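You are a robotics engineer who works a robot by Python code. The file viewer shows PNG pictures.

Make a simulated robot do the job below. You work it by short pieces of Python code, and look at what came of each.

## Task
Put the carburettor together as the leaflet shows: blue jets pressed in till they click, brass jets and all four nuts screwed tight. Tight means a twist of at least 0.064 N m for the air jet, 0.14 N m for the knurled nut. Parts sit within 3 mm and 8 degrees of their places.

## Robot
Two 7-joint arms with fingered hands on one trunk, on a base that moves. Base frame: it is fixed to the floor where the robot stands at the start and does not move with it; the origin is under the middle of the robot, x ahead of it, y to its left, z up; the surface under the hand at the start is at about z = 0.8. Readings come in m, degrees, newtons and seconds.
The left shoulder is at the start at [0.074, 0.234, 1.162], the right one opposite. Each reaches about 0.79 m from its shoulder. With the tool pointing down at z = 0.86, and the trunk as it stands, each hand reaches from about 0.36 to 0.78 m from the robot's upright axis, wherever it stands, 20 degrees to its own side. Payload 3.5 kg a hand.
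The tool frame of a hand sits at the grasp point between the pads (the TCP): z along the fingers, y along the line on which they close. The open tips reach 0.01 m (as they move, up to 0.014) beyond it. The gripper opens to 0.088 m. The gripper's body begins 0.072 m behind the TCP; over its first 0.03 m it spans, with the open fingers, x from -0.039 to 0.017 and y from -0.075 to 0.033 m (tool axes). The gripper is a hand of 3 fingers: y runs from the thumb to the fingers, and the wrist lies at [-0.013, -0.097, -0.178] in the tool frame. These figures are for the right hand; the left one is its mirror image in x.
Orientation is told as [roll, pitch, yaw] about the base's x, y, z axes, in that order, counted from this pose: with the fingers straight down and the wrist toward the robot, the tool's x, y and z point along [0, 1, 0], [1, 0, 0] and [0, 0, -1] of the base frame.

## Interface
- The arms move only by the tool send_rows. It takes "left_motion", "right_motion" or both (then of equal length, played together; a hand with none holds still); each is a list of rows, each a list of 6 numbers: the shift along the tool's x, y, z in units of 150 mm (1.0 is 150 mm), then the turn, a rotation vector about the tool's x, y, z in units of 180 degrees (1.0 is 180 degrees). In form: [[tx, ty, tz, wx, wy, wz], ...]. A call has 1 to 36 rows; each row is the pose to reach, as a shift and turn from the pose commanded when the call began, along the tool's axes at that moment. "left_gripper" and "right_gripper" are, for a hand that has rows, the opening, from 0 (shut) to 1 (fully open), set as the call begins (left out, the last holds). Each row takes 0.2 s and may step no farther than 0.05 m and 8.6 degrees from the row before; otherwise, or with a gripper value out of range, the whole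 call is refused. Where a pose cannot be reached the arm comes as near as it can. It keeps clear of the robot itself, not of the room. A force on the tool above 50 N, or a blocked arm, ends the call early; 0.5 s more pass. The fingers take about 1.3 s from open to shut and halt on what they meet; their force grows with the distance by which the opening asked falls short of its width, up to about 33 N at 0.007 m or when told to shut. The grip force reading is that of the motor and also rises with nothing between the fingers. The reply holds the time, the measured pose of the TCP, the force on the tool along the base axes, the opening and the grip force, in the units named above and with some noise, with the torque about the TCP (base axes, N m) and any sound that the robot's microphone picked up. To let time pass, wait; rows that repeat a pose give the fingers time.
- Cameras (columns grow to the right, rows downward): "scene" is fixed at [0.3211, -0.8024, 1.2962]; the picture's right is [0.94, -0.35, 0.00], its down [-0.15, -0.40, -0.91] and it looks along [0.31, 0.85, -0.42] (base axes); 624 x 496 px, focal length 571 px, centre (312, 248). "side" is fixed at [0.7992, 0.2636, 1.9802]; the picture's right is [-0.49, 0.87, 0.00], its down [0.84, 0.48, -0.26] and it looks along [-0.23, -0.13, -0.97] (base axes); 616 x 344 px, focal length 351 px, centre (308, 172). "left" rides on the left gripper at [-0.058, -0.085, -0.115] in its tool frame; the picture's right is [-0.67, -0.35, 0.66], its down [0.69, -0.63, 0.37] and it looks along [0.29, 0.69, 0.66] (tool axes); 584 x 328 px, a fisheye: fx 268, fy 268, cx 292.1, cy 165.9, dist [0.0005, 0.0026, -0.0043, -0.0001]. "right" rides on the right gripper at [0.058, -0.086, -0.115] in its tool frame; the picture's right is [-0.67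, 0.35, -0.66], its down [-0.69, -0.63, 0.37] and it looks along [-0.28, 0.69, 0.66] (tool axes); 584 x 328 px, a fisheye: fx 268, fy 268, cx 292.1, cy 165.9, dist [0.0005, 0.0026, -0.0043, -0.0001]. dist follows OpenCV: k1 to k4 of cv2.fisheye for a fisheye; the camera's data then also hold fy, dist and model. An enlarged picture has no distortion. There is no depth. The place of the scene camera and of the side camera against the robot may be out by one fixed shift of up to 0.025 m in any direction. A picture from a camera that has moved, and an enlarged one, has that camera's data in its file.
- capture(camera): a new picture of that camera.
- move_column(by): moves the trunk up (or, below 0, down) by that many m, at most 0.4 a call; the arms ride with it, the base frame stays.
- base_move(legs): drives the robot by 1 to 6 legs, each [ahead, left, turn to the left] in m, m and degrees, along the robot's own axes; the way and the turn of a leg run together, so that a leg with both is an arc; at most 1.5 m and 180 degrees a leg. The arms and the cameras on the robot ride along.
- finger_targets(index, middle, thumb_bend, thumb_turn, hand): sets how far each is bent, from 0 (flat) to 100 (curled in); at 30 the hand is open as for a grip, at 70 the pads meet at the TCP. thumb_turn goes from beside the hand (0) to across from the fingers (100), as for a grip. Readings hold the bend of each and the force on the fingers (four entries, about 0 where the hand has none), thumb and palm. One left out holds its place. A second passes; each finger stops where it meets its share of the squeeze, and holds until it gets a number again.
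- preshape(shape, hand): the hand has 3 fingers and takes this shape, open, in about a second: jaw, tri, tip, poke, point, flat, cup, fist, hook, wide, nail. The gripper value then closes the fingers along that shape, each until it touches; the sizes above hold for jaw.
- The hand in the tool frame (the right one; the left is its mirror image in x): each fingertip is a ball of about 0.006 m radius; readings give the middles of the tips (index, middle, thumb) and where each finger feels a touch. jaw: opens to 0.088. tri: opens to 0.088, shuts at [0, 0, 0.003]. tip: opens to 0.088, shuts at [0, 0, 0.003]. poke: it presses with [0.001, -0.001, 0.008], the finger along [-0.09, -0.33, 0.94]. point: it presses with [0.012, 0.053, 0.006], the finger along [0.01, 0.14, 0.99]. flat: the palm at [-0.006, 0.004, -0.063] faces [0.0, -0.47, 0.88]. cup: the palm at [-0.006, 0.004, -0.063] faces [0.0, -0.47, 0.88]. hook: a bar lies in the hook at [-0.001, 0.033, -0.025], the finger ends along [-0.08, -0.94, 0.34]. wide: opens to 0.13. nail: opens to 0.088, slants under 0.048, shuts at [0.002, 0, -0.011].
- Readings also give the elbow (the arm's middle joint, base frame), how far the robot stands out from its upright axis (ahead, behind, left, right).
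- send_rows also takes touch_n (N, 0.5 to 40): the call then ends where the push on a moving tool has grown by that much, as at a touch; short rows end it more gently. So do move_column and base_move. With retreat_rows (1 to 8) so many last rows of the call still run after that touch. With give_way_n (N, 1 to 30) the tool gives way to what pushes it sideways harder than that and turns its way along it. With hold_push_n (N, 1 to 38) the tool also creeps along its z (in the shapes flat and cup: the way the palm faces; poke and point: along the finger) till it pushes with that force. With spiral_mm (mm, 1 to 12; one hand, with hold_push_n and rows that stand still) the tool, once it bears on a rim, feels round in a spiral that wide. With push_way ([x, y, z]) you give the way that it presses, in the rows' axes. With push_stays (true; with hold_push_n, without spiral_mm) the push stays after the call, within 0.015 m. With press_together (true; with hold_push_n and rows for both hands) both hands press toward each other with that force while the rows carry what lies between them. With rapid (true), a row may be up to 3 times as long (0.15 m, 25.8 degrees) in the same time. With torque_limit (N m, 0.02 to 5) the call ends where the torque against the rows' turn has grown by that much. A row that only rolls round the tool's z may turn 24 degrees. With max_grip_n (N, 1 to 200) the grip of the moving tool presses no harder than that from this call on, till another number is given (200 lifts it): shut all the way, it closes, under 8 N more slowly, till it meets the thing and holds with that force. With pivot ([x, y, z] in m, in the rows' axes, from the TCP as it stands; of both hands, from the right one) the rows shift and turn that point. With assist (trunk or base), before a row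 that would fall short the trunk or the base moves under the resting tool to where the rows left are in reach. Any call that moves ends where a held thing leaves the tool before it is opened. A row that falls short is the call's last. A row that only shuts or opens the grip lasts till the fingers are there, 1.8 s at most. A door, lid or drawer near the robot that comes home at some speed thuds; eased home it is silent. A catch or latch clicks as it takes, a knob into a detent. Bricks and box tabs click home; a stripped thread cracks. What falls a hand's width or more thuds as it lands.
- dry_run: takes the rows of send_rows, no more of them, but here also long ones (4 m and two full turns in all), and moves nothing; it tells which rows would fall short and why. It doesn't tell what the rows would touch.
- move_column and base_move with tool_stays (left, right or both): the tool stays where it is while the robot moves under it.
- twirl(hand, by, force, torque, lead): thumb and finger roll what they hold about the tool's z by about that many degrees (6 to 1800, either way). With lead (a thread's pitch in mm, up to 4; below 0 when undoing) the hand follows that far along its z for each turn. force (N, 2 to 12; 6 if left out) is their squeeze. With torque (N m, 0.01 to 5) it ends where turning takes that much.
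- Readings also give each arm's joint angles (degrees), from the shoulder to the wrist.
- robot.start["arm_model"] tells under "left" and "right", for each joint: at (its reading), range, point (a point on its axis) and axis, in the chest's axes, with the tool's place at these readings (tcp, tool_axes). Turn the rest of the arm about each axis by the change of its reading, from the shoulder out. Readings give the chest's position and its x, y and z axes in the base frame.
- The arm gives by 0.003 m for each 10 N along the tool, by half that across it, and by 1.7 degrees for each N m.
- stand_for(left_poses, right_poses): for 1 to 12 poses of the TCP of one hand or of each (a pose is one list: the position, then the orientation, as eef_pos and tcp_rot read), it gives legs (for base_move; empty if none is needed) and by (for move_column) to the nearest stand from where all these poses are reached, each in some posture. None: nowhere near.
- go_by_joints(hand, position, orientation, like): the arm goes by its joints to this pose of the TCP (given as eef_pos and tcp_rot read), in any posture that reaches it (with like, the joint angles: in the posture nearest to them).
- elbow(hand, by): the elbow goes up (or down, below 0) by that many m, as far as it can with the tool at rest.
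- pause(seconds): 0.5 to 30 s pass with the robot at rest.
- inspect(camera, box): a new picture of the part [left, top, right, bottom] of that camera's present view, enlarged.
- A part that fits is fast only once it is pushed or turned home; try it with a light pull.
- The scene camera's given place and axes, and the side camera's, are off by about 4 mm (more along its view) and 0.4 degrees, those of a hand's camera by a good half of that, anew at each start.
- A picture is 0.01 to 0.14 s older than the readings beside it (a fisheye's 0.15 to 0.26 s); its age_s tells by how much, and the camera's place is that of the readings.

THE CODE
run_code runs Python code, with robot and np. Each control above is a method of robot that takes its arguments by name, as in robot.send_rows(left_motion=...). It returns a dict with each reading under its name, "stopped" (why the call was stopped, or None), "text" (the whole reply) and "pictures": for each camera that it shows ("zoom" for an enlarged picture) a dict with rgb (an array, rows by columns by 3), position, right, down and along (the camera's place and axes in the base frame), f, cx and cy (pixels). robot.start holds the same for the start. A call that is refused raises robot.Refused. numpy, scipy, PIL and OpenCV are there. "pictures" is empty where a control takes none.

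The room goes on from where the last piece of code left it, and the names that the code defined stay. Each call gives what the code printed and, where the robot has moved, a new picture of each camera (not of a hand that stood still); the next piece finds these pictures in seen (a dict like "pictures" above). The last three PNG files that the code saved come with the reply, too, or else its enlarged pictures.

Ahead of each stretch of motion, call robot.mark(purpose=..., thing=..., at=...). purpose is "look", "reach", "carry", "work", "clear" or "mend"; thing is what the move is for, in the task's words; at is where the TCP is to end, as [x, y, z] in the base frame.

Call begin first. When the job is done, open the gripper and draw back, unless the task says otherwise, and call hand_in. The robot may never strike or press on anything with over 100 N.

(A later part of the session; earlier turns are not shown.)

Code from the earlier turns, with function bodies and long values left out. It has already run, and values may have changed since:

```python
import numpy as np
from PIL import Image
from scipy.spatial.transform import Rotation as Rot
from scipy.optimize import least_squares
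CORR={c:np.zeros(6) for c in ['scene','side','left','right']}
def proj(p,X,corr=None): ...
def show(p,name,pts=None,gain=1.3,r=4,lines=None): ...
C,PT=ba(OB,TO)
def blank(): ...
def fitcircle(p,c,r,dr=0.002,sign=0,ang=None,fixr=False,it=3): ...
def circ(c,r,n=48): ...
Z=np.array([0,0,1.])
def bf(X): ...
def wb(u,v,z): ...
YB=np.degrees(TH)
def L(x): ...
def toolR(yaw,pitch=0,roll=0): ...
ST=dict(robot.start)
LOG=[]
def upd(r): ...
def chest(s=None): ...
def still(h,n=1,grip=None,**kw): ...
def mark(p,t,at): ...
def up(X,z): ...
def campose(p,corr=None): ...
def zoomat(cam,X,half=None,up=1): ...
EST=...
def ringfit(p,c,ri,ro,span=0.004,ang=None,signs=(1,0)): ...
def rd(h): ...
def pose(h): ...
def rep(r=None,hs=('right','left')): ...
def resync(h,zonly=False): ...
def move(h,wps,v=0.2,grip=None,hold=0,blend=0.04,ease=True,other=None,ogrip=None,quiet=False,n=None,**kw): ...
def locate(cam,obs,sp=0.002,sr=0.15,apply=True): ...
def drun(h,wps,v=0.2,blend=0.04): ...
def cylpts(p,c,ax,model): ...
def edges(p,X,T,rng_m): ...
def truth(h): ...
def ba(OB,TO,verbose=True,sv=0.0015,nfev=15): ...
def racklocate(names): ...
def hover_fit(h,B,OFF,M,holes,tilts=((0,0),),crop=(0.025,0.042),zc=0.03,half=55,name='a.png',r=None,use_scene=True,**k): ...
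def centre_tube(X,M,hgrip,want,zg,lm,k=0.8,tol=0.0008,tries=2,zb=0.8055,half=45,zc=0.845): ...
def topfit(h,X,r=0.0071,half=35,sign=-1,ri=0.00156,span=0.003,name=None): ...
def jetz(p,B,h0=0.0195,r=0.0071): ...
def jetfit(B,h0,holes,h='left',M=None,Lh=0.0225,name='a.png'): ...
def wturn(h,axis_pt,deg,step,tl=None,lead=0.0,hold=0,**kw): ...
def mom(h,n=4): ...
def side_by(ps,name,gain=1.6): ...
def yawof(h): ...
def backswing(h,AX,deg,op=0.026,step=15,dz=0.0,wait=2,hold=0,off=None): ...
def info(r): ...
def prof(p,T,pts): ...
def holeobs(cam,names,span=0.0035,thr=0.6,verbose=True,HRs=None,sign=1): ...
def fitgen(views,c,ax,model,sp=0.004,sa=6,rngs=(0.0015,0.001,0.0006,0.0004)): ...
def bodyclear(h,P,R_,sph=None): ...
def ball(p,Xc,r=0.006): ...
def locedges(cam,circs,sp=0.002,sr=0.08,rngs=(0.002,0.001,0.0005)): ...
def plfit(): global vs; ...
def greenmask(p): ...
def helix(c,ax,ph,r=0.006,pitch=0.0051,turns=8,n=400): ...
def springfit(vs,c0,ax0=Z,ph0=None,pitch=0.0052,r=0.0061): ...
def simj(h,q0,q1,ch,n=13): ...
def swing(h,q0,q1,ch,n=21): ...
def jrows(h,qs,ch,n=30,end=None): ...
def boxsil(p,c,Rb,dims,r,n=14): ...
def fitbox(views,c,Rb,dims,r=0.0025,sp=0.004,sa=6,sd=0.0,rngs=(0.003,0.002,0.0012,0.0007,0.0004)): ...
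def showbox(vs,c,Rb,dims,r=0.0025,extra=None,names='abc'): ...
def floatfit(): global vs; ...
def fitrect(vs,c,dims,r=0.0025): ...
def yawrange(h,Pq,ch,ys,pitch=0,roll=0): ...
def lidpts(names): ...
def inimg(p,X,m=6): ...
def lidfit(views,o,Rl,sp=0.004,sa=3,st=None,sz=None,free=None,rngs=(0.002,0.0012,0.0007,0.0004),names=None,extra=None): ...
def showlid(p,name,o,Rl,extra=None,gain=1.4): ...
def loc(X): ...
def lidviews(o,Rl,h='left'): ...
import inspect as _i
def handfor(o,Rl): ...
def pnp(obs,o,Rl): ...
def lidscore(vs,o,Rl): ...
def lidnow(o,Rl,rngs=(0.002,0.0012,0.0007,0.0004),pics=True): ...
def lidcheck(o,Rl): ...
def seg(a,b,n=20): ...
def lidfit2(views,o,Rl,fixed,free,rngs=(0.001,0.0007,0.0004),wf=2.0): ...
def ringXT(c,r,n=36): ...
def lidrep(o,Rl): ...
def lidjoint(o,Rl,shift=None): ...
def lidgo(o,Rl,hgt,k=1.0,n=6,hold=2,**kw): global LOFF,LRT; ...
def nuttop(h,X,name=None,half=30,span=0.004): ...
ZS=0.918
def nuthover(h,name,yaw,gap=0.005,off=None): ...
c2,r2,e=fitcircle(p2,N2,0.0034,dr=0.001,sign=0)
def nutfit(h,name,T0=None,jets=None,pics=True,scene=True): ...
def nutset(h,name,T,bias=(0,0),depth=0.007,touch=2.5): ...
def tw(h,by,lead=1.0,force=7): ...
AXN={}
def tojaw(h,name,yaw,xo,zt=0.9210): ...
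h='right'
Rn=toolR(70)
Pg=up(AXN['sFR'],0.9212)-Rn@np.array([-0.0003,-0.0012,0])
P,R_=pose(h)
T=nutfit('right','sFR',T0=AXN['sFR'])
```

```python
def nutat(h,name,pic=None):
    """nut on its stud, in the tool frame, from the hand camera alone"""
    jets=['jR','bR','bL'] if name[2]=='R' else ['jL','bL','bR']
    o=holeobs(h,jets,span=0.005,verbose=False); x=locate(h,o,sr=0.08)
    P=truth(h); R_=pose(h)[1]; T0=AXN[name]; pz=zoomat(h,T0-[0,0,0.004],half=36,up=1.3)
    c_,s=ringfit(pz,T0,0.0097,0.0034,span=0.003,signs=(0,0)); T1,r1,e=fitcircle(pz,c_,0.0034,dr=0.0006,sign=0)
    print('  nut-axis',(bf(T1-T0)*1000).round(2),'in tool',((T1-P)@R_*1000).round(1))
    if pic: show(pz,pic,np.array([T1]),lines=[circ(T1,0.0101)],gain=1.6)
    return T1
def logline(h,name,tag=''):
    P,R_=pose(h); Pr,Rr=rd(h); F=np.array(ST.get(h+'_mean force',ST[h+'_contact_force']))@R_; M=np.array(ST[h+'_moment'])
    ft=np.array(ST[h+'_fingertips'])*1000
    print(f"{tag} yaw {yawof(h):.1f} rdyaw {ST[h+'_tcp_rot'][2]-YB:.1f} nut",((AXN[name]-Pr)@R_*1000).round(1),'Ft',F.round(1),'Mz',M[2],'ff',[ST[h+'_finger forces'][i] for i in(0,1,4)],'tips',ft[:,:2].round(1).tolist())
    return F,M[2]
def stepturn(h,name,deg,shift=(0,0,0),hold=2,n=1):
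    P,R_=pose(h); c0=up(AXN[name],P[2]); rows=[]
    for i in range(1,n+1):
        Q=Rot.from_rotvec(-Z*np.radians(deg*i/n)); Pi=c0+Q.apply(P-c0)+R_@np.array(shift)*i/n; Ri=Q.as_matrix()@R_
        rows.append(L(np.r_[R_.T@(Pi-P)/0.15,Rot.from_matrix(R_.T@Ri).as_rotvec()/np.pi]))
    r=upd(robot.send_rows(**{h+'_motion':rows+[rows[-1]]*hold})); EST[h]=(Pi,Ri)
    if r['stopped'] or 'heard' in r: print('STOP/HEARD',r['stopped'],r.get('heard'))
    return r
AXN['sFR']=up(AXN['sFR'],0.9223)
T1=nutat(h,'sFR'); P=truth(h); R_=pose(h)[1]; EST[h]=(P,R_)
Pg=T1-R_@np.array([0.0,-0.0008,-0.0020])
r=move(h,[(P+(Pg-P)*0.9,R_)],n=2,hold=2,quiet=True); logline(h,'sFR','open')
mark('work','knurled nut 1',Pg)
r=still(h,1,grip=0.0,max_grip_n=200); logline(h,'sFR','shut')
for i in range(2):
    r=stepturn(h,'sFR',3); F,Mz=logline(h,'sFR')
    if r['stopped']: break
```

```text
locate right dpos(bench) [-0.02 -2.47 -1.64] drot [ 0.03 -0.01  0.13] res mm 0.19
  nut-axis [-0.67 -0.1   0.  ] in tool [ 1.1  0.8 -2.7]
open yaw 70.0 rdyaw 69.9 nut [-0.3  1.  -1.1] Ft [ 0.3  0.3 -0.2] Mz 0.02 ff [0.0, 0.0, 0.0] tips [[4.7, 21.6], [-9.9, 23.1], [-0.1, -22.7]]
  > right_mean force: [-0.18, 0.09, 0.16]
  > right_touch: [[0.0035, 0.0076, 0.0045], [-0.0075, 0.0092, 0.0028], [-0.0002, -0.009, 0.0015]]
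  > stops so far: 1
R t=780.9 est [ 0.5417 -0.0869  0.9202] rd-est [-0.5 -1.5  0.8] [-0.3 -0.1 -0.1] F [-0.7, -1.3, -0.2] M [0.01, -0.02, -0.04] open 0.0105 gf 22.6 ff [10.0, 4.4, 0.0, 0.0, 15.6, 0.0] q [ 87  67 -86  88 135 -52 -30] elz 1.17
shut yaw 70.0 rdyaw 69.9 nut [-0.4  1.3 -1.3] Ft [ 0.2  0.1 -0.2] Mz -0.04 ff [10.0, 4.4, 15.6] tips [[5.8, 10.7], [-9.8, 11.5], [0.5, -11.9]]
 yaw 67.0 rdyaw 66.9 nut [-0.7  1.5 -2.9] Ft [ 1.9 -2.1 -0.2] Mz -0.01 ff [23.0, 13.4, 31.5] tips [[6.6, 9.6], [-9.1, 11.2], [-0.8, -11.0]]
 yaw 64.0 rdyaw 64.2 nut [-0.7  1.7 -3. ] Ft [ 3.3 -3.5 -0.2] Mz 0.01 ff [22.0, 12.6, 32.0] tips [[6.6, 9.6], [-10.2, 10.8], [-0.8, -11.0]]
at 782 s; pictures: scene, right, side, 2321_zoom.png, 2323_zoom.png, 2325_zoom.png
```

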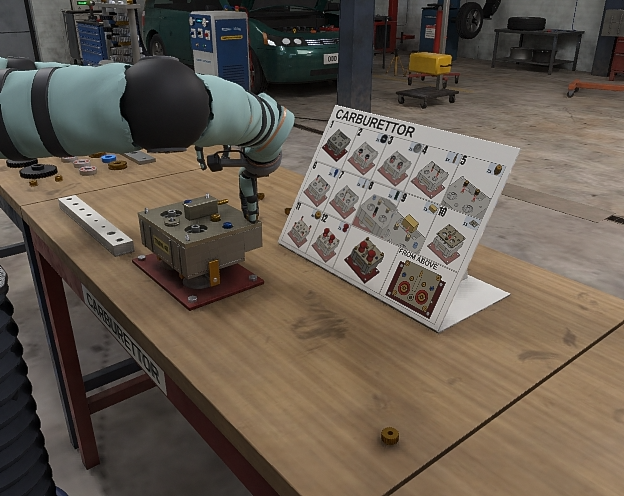

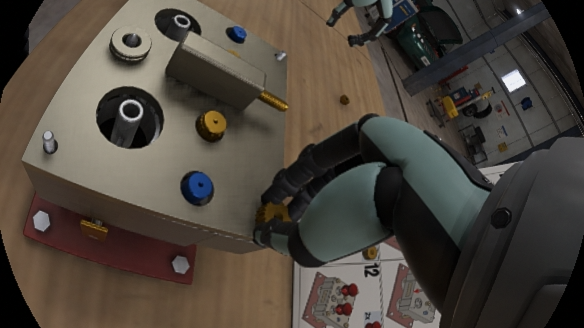

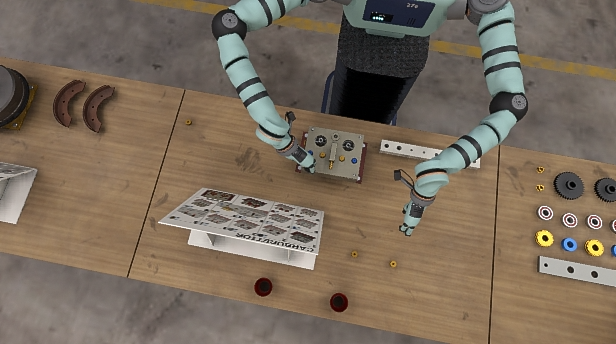

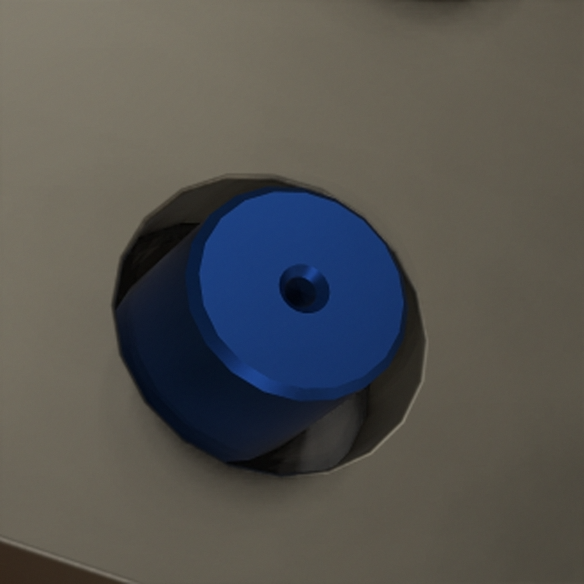

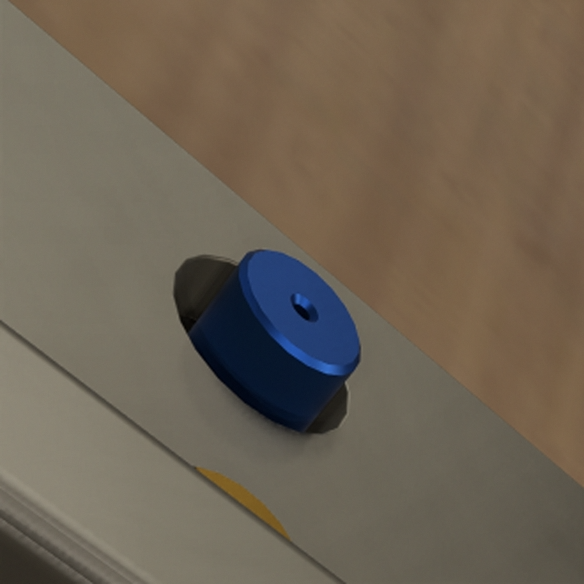

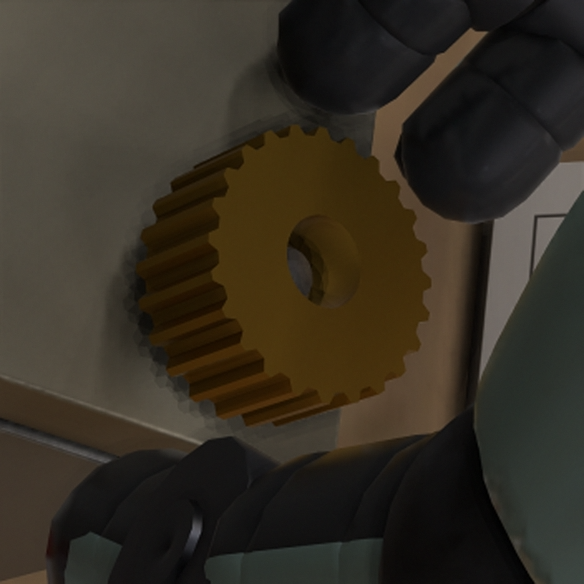

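```python
for i in range(4):
    sh=np.clip(F*[1,1,0]*0.00016,-0.0008,0.0008)
    r=stepturn(h,'sFR',3,shift=sh); F,Mz=logline(h,'sFR')
    if r['stopped'] or Mz>0.15 or abs(F[0])>8: break
blank() if 'blank' in globals() else None
```

```text
yaw 61.0 rdyaw 61.3 nut [-1.7  1.9 -2.4] Ft [ 3.  -2.7 -0.3] Mz -0.01 ff [22.6, 13.3, 31.1] tips [[6.9, 9.9], [-10.2, 10.8], [0.1, -11.1]]
 yaw 58.0 rdyaw 58.3 nut [-2.   1.9 -2.3] Ft [ 3.1 -3.8  0.1] Mz 0.01 ff [23.0, 12.9, 31.7] tips [[7.1, 9.1], [-10.2, 10.8], [-1.7, -11.1]]
 yaw 55.0 rdyaw 55.1 nut [-1.9  1.3 -3.3] Ft [ 2.3 -2.  -0.1] Mz 0.07 ff [24.9, 13.8, 32.1] tips [[6.6, 8.3], [-10.1, 12.8], [-1.7, -11.1]]
 yaw 52.0 rdyaw 52.3 nut [-2.2  1.9 -3.3] Ft [ 2.  -0.4  0.1] Mz 0.13 ff [26.6, 14.2, 31.3] tips [[6.6, 8.3], [-10.1, 12.8], [-3.4, -10.8]]
at 786 s; pictures: scene, right, side, z.png
```

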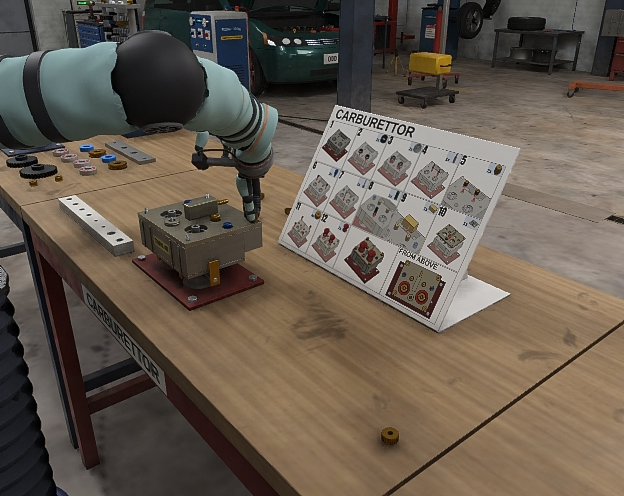

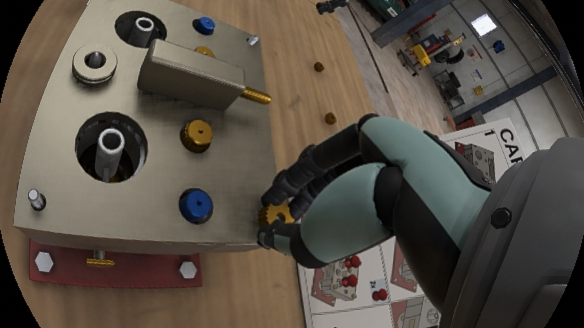

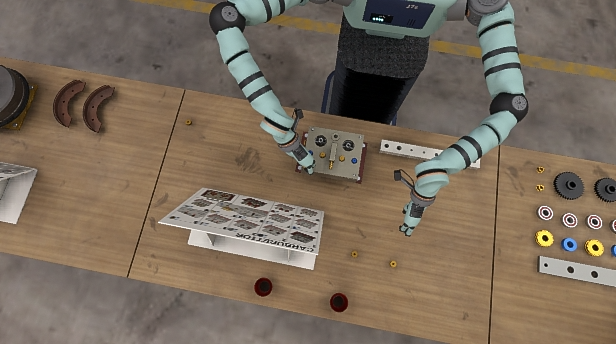

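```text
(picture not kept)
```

```python
for i in range(2):
    sh=np.clip(F*[1,1,0]*0.00012,-0.0008,0.0008)
    r=stepturn(h,'sFR',2.5,shift=sh); F,Mz=logline(h,'sFR')
    if r['stopped'] or Mz>0.17 or abs(F[0])>8: break
m=mom(h,2); logline(h,'sFR'); blank()
```

```text
yaw 49.5 rdyaw 49.7 nut [-2.3  1.5 -3.3] Ft [ 2.2 -0.4  0.3] Mz 0.17 ff [28.5, 13.3, 32.7] tips [[6.6, 8.3], [-10.1, 12.8], [-2.3, -10.9]]
 yaw 47.0 rdyaw 47.6 nut [-1.9  1.3 -3.3] Ft [ 3.2 -1.5  0.1] Mz 0.2 ff [30.1, 12.3, 33.5] tips [[6.6, 8.3], [-10.1, 12.8], [-1.2, -10.7]]
  Mz [0.2  0.16 0.19] mean [0.047 0.017 0.183] F [-2.99, -0.15, 0.03]
 yaw 47.0 rdyaw 47.6 nut [-1.9  1.3 -3.3] Ft [ 2.7 -1.4 -0. ] Mz 0.19 ff [30.0, 12.4, 33.7] tips [[6.6, 8.3], [-10.1, 12.8], [-1.2, -10.7]]
at 788 s; pictures: scene, right, side, z.png
```

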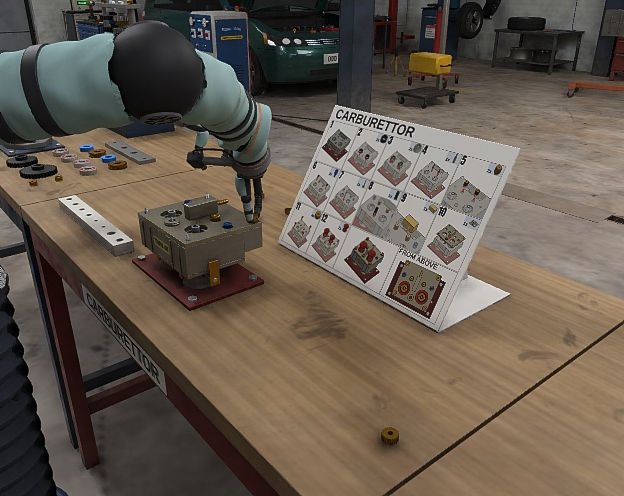

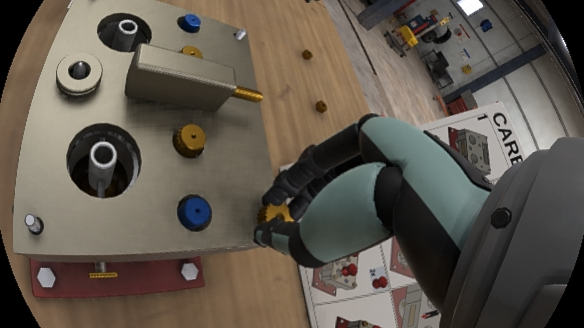

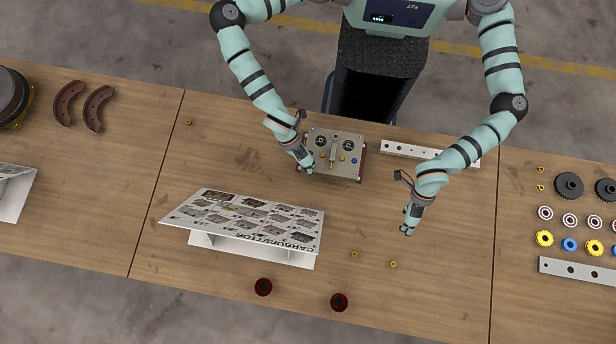

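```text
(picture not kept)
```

```python
N2=c2.copy(); print(bf(N2))
print(yawrange('right',up(N2,0.815),chest(),range(-45,75,15)))
P,R_=pose(h); Rn=toolR(15); Pn=up(N2,0.850)-Rn@np.array([0,-0.001,0])
wps=[(P+[0,0,0.03],R_,0.02),(up(P+(Pn-P)*0.35,0.945),toolR(35),0.08),(Pn,Rn)]
drun(h,wps)
```

```text
[ 0.432  -0.5317  0.815 ]
-45:mg58/j7=81/j4=83 -30:mg62/j7=51/j4=80 -15:mg69/j7=16/j4=74 0:mg65/j7=-10/j4=67 15:mg55/j7=-29/j4=57 30:mg42/j7=-56/j4=45 45:mg18/j7=-69/j4=20 60:-
15 rows: every row is in reach
leaflet clearance 0.121 at [ 0.539 -0.087  0.92 ] part 0 wrist-shoulder 0.411 0.536
at 788 s; pictures: scene, side
```

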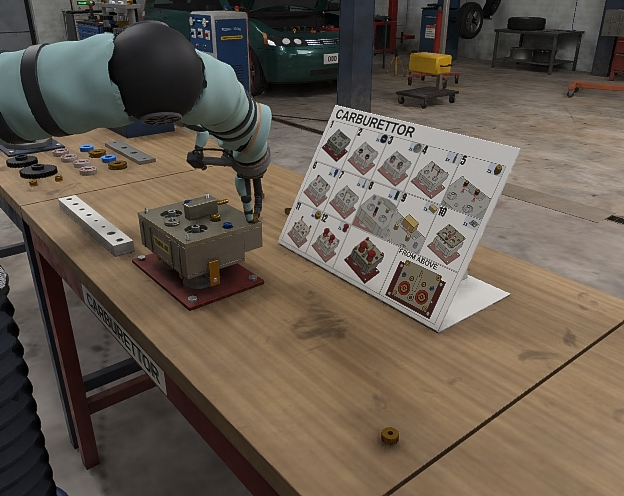

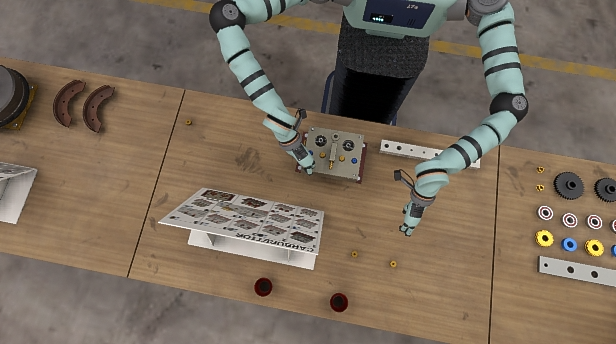

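```python
mark('clear','knurled nut 1',P+[0,0,0.03])
r=still(h,1,grip=0.034,max_grip_n=200); resync(h); P,R_=pose(h)
Rn=toolR(5); Pn=up(N2,0.848)-Rn@np.array([0,-0.001,0])
wps=[(P+[0,0,0.03],R_,0.02),(up(P+(Pn-P)*0.35,0.945),toolR(30),0.08),(Pn,Rn)]
mark('reach','knurled nut 2',up(Pn,0.8145))
r=move(h,wps,v=0.22)
r=upd(robot.preshape(shape='tip',hand=h))
c_,pz=nuttop(h,N2,'a.png',span=0.007); rep(None,(h,))
ps=zoomat('scene',AXN['sFR']-[0,0,0.008],half=22,up=1.2); show(ps,'b.png',np.array([AXN['sFR']]),lines=[circ(AXN['sFR'],0.0101)],gain=1.5)
```

```text
> right_mean force: [-1.08, 0.12, -0.35]
  > stops so far: 1
R t=789.4 est [ 0.5388 -0.0868  0.9202] rd-est [ 1.8 -0.5  0.7] [0.1 0.2 0.2] F [0.9, 0.7, 0.8] M [-0.01, 0.04, 0.02] open 0.0346 gf 0.1 ff [0.0, 0.0, 0.0, 0.0, 0.0, 0.0] q [  98   70 -101   98  111  -34    6] elz 1.21
  > stops so far: 1
R t=793.3 est [ 0.433  -0.5316  0.848 ] rd-est [-3.1 -0.1  2.8] [-0.3 -0.1 -0.3] F [-0.6, -0.4, 0.9] M [0.01, 0.03, 0.0] open 0.035 gf 0.0 ff [0.0, 0.0, 0.0, 0.0, 0.1, 0.1] q [ 49 100 -81  71 164 -31 -50] elz 1.18
  nut top [ 0.4339 -0.5319  0.815 ] score 1.67 r 3.31 res 0.0 in tool [-0.3  0.9 33. ]
R t=794.2 est [ 0.433  -0.5316  0.848 ] rd-est [-3.2  0.1  2.6] [-0.2 -0.1 -0.3] F [-0.8, 0.1, 0.2] M [-0.03, -0.01, 0.01] open 0.0794 gf 0.1 ff [0.0, 0.0, 0.0, 0.0, 0.0, 0.0] q [ 49 100 -81  71 164 -31 -50] elz 1.18
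at 795 s; pictures: scene, right, side, a.png, b.png
```

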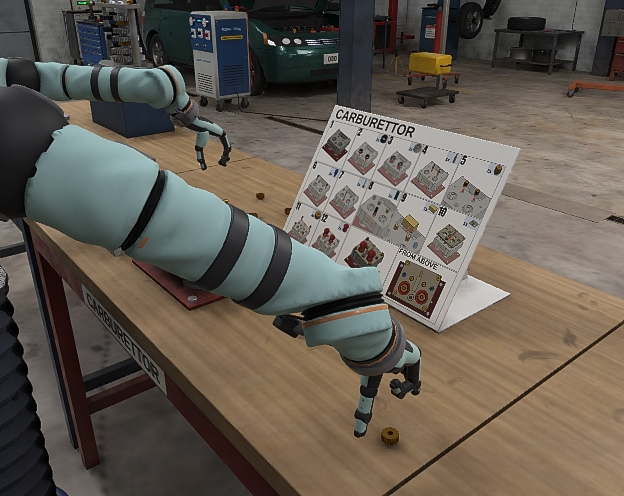

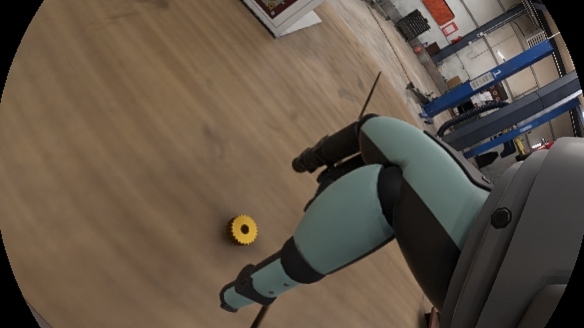

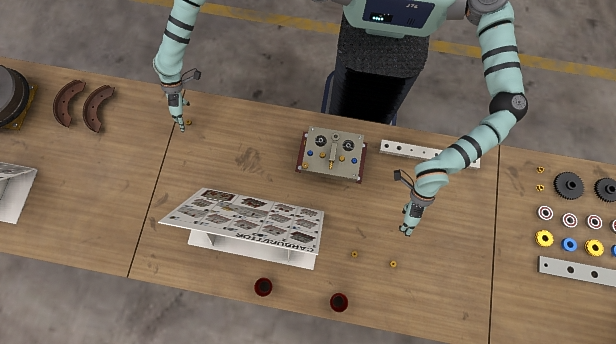

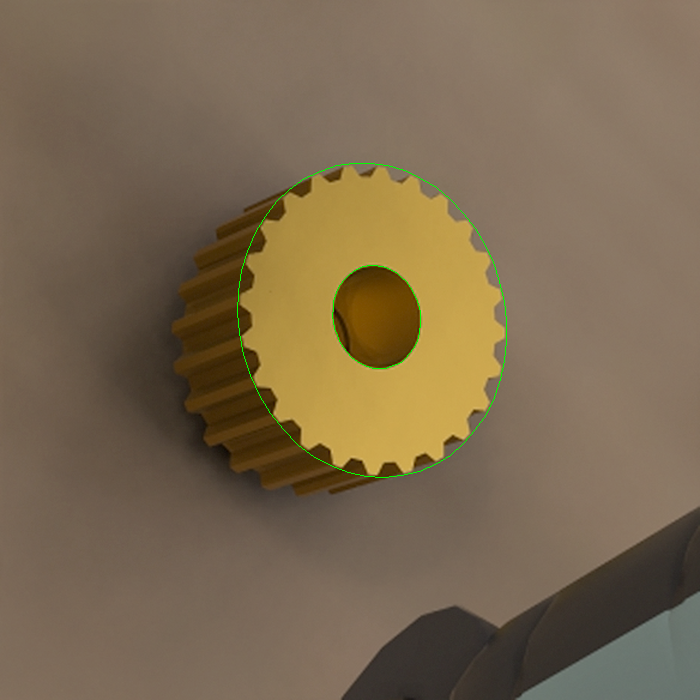

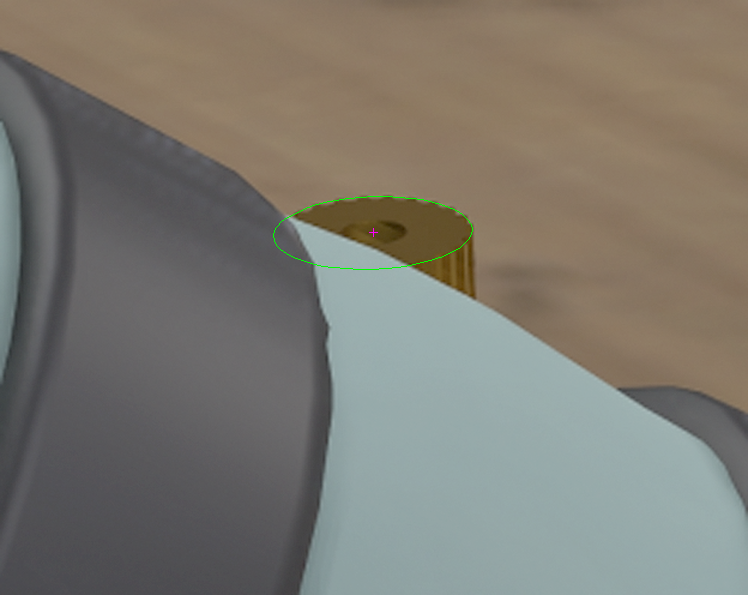

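```python
def nutrel(h,N,name=None,span=0.007):
    """free nut in the tool frame; the height comes from the arm's reading and the hole's size"""
    pz=zoomat(h,N,half=32,up=1.2)
    c_,s=ringfit(pz,N,0.0097,0.0034,span=span,signs=(0,0)); c_,r_,e=fitcircle(pz,c_,0.0034,dr=0.0005,sign=0)
    P=truth(h); R_=pose(h)[1]; C=campose(pz)[1]; Pr=rd(h)[0]
    k1=(C[2]-c_[2]+Pr[2]-P[2])/(C[2]-c_[2]); k2=0.00338/r_; k=0.7*k1+0.3*k2
    X=C+(c_-C)*k; t=(X-P)@R_; print('  nut in tool',(t*1000).round(1),'k',round(k1,4),round(k2,4),'score',s)
    if name: show(pz,name,P+np.array(ST[h+'_fingertips'])@R_.T,lines=[circ(c_,0.0101),circ(c_,r_)],gain=1.4)
    EST[h]=(N-R_@t,R_); CORR.pop((h,round(ST['time'],2)),None)
    return t
t=nutrel(h,N2); P,R_=pose(h); Pg=N2-R_@np.array([0,-0.002,-0.0003])
mark('reach','knurled nut 2',Pg)
r=move(h,[(up(Pg,Pg[2]+0.018),R_,0.008),(Pg,R_)],n=7,grip=0.036,hold=3)
t=nutrel(h,N2,'a.png',span=0.004)
```

```text
nut in tool [-1.3  2.4 35.8] k 1.0177 1.0222 score 1.69
  > right_mean force: [0.06, -0.06, -0.01]
  > stops so far: 1
R t=799.3 est [ 0.434  -0.5315  0.8147] rd-est [ 1.  -0.9 -2.6] [-0.2 -0.1 -0.3] F [0.5, -0.2, -0.8] M [0.0, -0.02, 0.02] open 0.036 gf 0.1 ff [0.0, 0.0, 0.0, 0.1, 0.1, 0.0] q [ 37  93 -67  66 159 -31 -49] elz 1.14
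  nut in tool [ 1.1 -3.1 -2.3] k 0.9771 0.9939 score 1.52
at 799 s; pictures: scene, right, side, a.png
```

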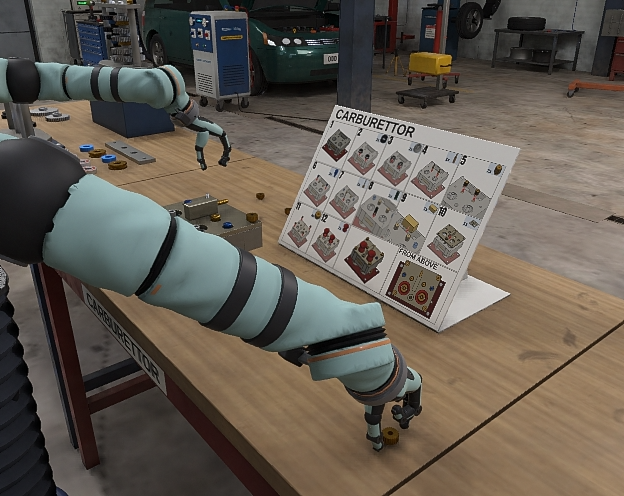

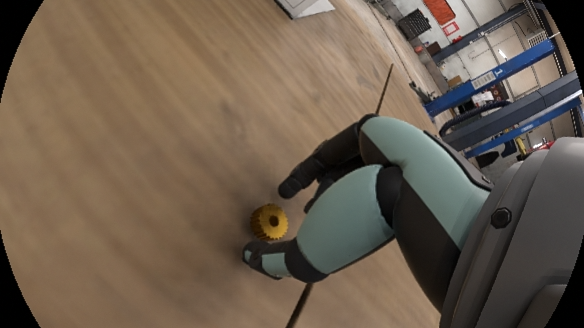

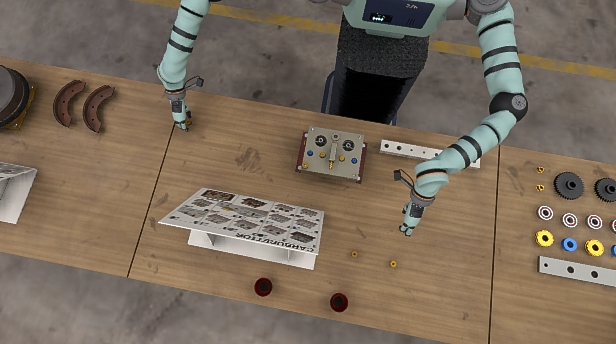

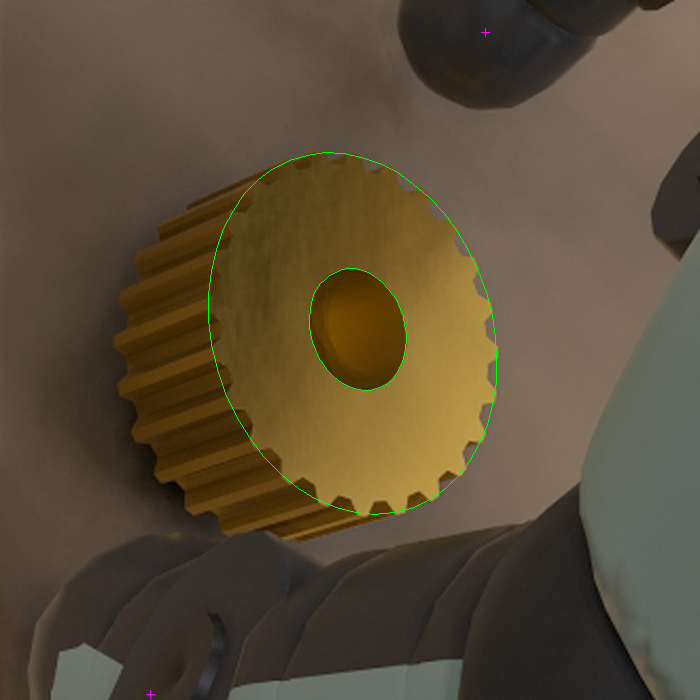

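```python
ps=zoomat('scene',N2,half=34,up=1.2); P,R_=pose(h); ft=np.array(ST['right_fingertips'])
show(ps,'b.png',np.r_[P+ft@R_.T,rd(h)[0]+ft@R_.T],lines=[circ(N2,0.0101)],gain=1.6)
print(bf(P),bf(rd(h)[0]),ft)
```

```text
[ 0.4352 -0.5325  0.8127] [ 0.435  -0.5324  0.8121] [[-0.0001  0.0236  0.003 ]
 [-0.0079 -0.0027 -0.0383]
 [-0.0001 -0.0245  0.0024]]
at 799 s; pictures: b.png
```

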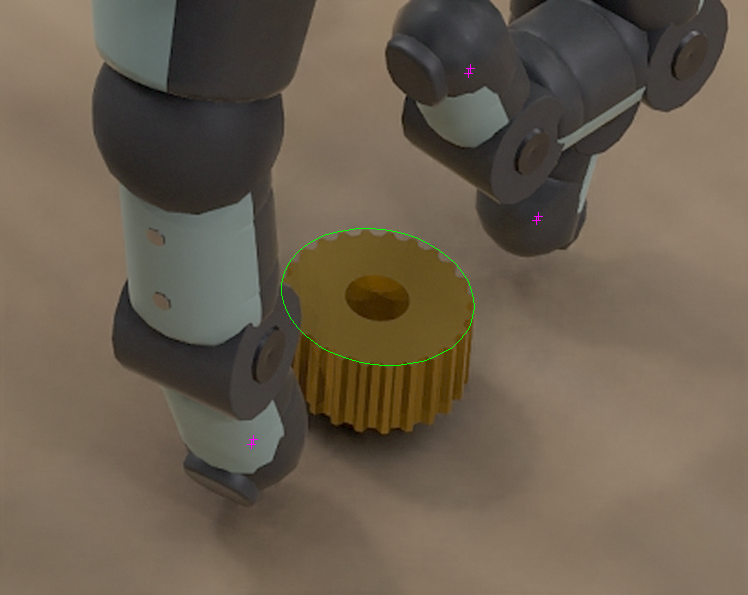

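```python
r=still(h,1,grip=0.0,max_grip_n=9); print(ST['right_fingertips'])
t=nutrel(h,N2,'a.png',span=0.004)
NOFF=np.array([0.0,-0.0025,-0.001])
P,R_=pose(h); Ph,Rh=nuthover(h,'sNR',90,0.006)
wps=[(P+[0,0,0.03],R_,0.02),(up(P+(Ph-P)*0.45,0.955),toolR(45),0.08),(Ph+[0,0,0.014],Rh,0.014),(Ph,Rh)]
drun(h,wps,v=0.2); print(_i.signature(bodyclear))
print(bodyclear(h,Ph,Rh))
```

```text
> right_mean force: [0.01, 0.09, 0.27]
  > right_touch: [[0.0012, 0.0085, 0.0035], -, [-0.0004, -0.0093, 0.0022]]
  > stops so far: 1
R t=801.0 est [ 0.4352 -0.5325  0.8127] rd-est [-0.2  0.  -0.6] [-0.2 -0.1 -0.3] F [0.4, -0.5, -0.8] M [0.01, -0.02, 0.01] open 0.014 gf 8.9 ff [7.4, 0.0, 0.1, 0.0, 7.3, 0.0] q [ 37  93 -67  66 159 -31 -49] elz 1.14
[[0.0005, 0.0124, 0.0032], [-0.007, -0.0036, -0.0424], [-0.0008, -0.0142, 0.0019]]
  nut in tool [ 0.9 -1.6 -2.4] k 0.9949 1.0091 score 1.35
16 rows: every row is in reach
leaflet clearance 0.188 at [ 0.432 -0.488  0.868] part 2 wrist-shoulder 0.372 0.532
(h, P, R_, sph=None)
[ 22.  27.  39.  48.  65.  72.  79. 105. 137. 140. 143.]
at 801 s; pictures: scene, right, side, a.png
```

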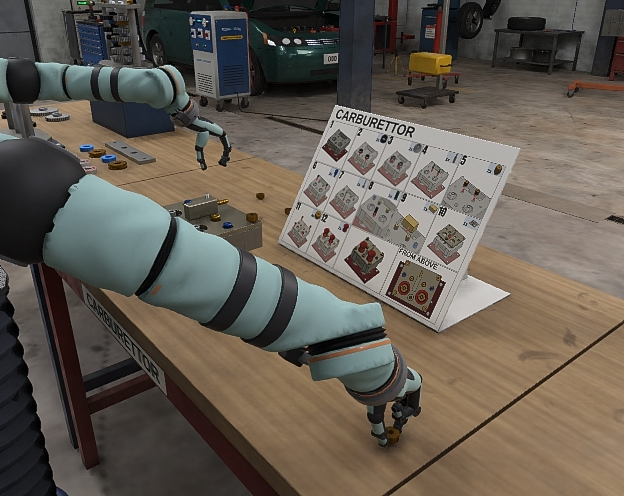

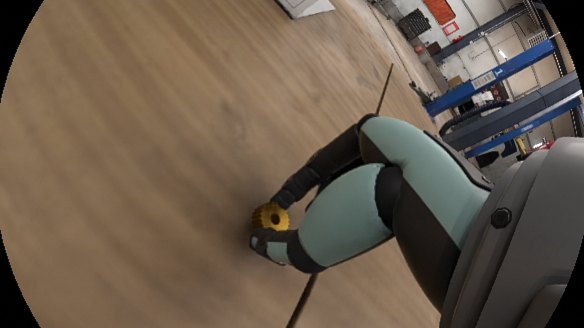

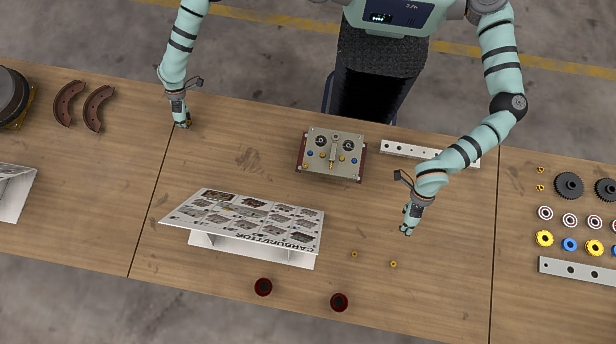

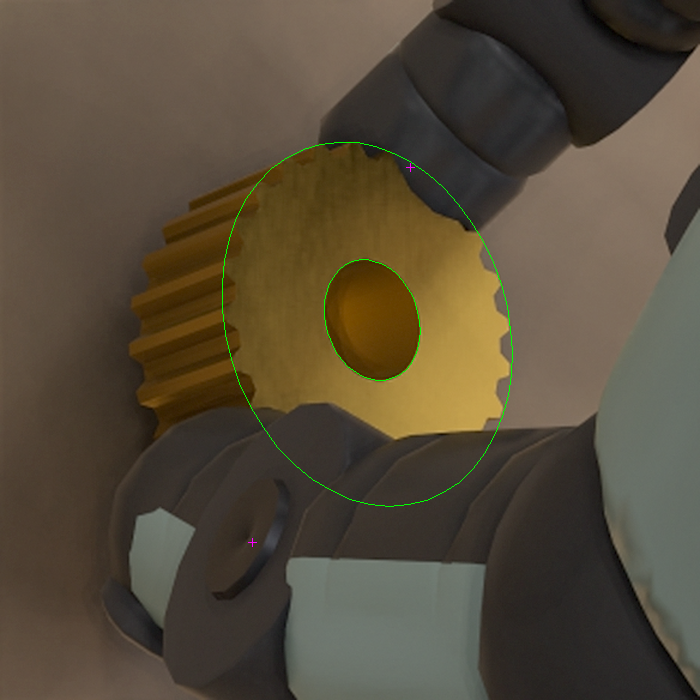

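```python
NOFF=np.array([0.0,-0.0008,-0.001]); Ph,Rh=nuthover(h,'sNR',90,0.006)
wps=[(P+[0,0,0.03],R_,0.02),(up(P+(Ph-P)*0.45,0.955),toolR(45),0.08),(Ph+[0,0,0.014],Rh,0.014),(Ph,Rh)]
mark('carry','knurled nut 2',Ph)
r=move(h,wps,v=0.19,hold=4)
T=nutfit(h,'sNR')
```

```text
> right_mean force: [0.01, 0.04, -0.3]
  > right_touch: [[0.0006, 0.0087, 0.0025], -, [-0.0005, -0.0097, 0.0017]]
  > stops so far: 1
R t=806.0 est [ 0.4166 -0.0867  0.936 ] rd-est [ 1.8  1.8 -2.3] [ 0.1 -0.2 -0.2] F [-0.7, -0.8, -0.6] M [-0.04, 0.01, -0.01] open 0.0151 gf 8.3 ff [8.1, 0.0, 0.0, 0.0, 8.0, 0.0] q [ 61  74 -52 112 130 -72 -26] elz 1.12
  seen ['bR']
  locate right dpos(bench) [ 1.33 -1.19  0.48] drot [ 0. -0.  0.] res mm 0.0
  hole r 3.33 dz 2.4 score 62.5 median 40.3 | top-stud [ 2.13  1.39 17.08] bottom gap 4.1 in tool [-0.8  1.8  1.4]
at 806 s; pictures: scene, right, side, a.png, b.png
```

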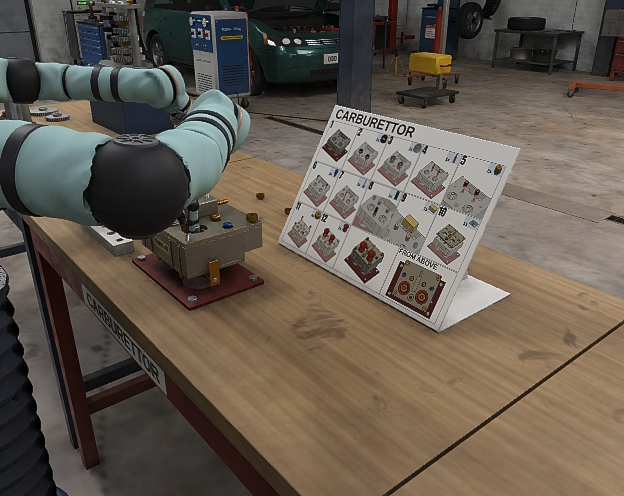

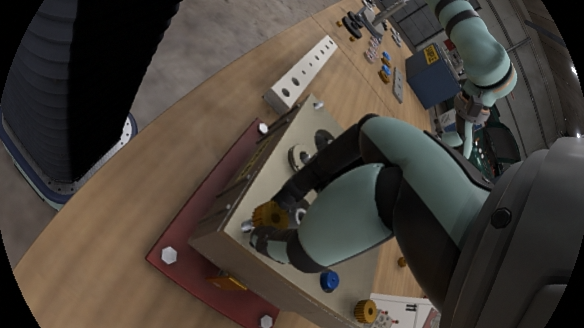

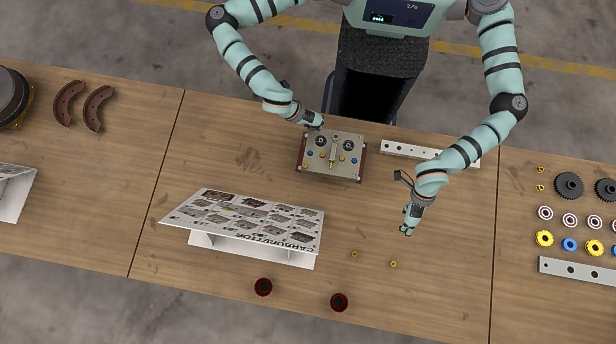

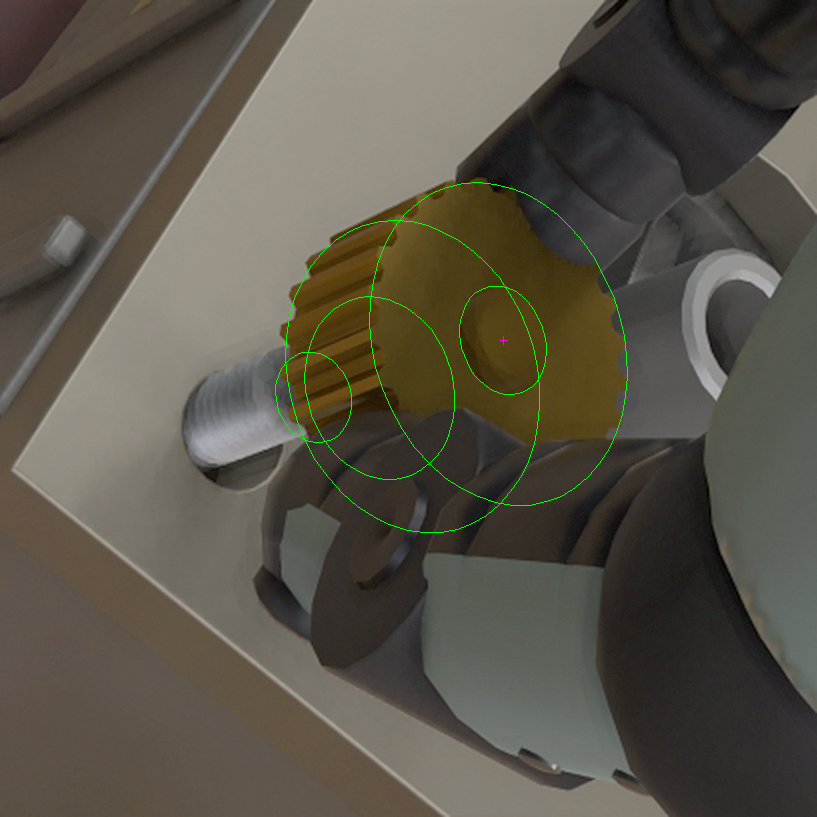

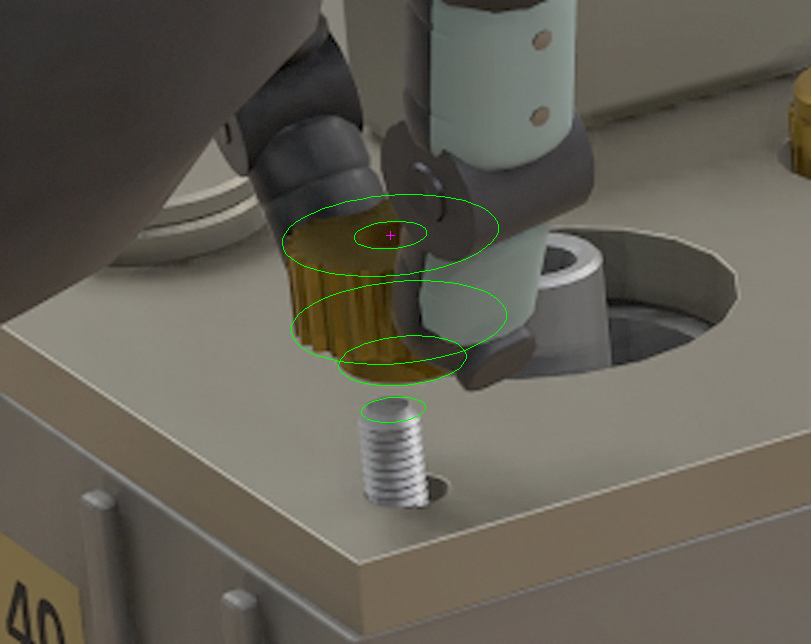

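```python
def locfeat(h,feats,x0=None,rngs=(0.002,0.0012,0.0006,0.0004),sr=0.12,sp=0.003):
    """feats: (view, centre, model) of upright round things, or (view, X, T) given points"""
    v=(h,round(ST['time'],2)); x=np.array(CORR.get(v,np.zeros(6))) if x0 is None else x0
    for rg in rngs:
        CORR[v]=x; data=[]
        for p,a,b in feats:
            X,T_=cylpts(p,a,Z,b) if isinstance(b,list) else (a,b)
            k=inimg(p,X)
            if k.sum()>2: data.append((p,X[k],*edges(p,X[k],T_[k],rg)))
        C=dict(CORR)
        def g(y):
            C[v]=y; a=np.concatenate([((proj(p,X,C)-E)*n).sum(1)/sc/max(0.00012,rg/6)*w for p,X,E,n,w,sc in data])
            return np.r_[np.sign(a)*np.sqrt(np.log1p(a*a))*0.6,y[:3]/np.radians(sr),y[3:]/sp]
        s=least_squares(g,x,x_scale=0.001,max_nfev=30); x=s.x
    CORR[v]=x; a=s.fun[:-6]; print('  located dpos',(bf(x[3:])*1000).round(2),'drot',np.degrees(x[:3]).round(2),'inl',int(((np.abs(a)<0.45)&(a!=0)).sum()),'/',len(a)); return x
B=up(PT['sNR'],ZS)
pS=zoomat(h,B-[0,0,0.004],half=42,up=1.4); pB=zoomat(h,PT['bR'],half=18,up=1.2); pN=zoomat(h,AXN['sFR'],half=16,up=1.2); pL=zoomat(h,up(PT['sNL'],ZS),half=12,up=1.2)
feats=[(pS,B,[('s',0.003,-0.008,-0.003)]*3),(pB,PT['bR'],[('c',0.00626,0,0),('c',0.00156,0,0)]),(pN,AXN['sFR'],[('c',0.0034,0,0)]),(pL,up(PT['sNL'],ZS),[('s',0.003,-0.008,-0.002),('c',0.002,0,0)])]
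x=locfeat(h,feats)
ims=[]
for p,c,m in feats:
    X,_=cylpts(p,c,Z,m); show(p,'t.png',X[::3],gain=1.5); ims.append(Image.open('t.png').resize((520,520)).copy())
W=Image.new('RGB',(1040,1040)); [W.paste(im,(520*(i%2),520*(i//2))) for i,im in enumerate(ims)]; W.save('c.png')
```

```text
located dpos [ 3.32 -0.13 -0.44] drot [-0.28  0.19  0.01] inl 142 / 274
at 806 s; pictures: t.png, c.png
```

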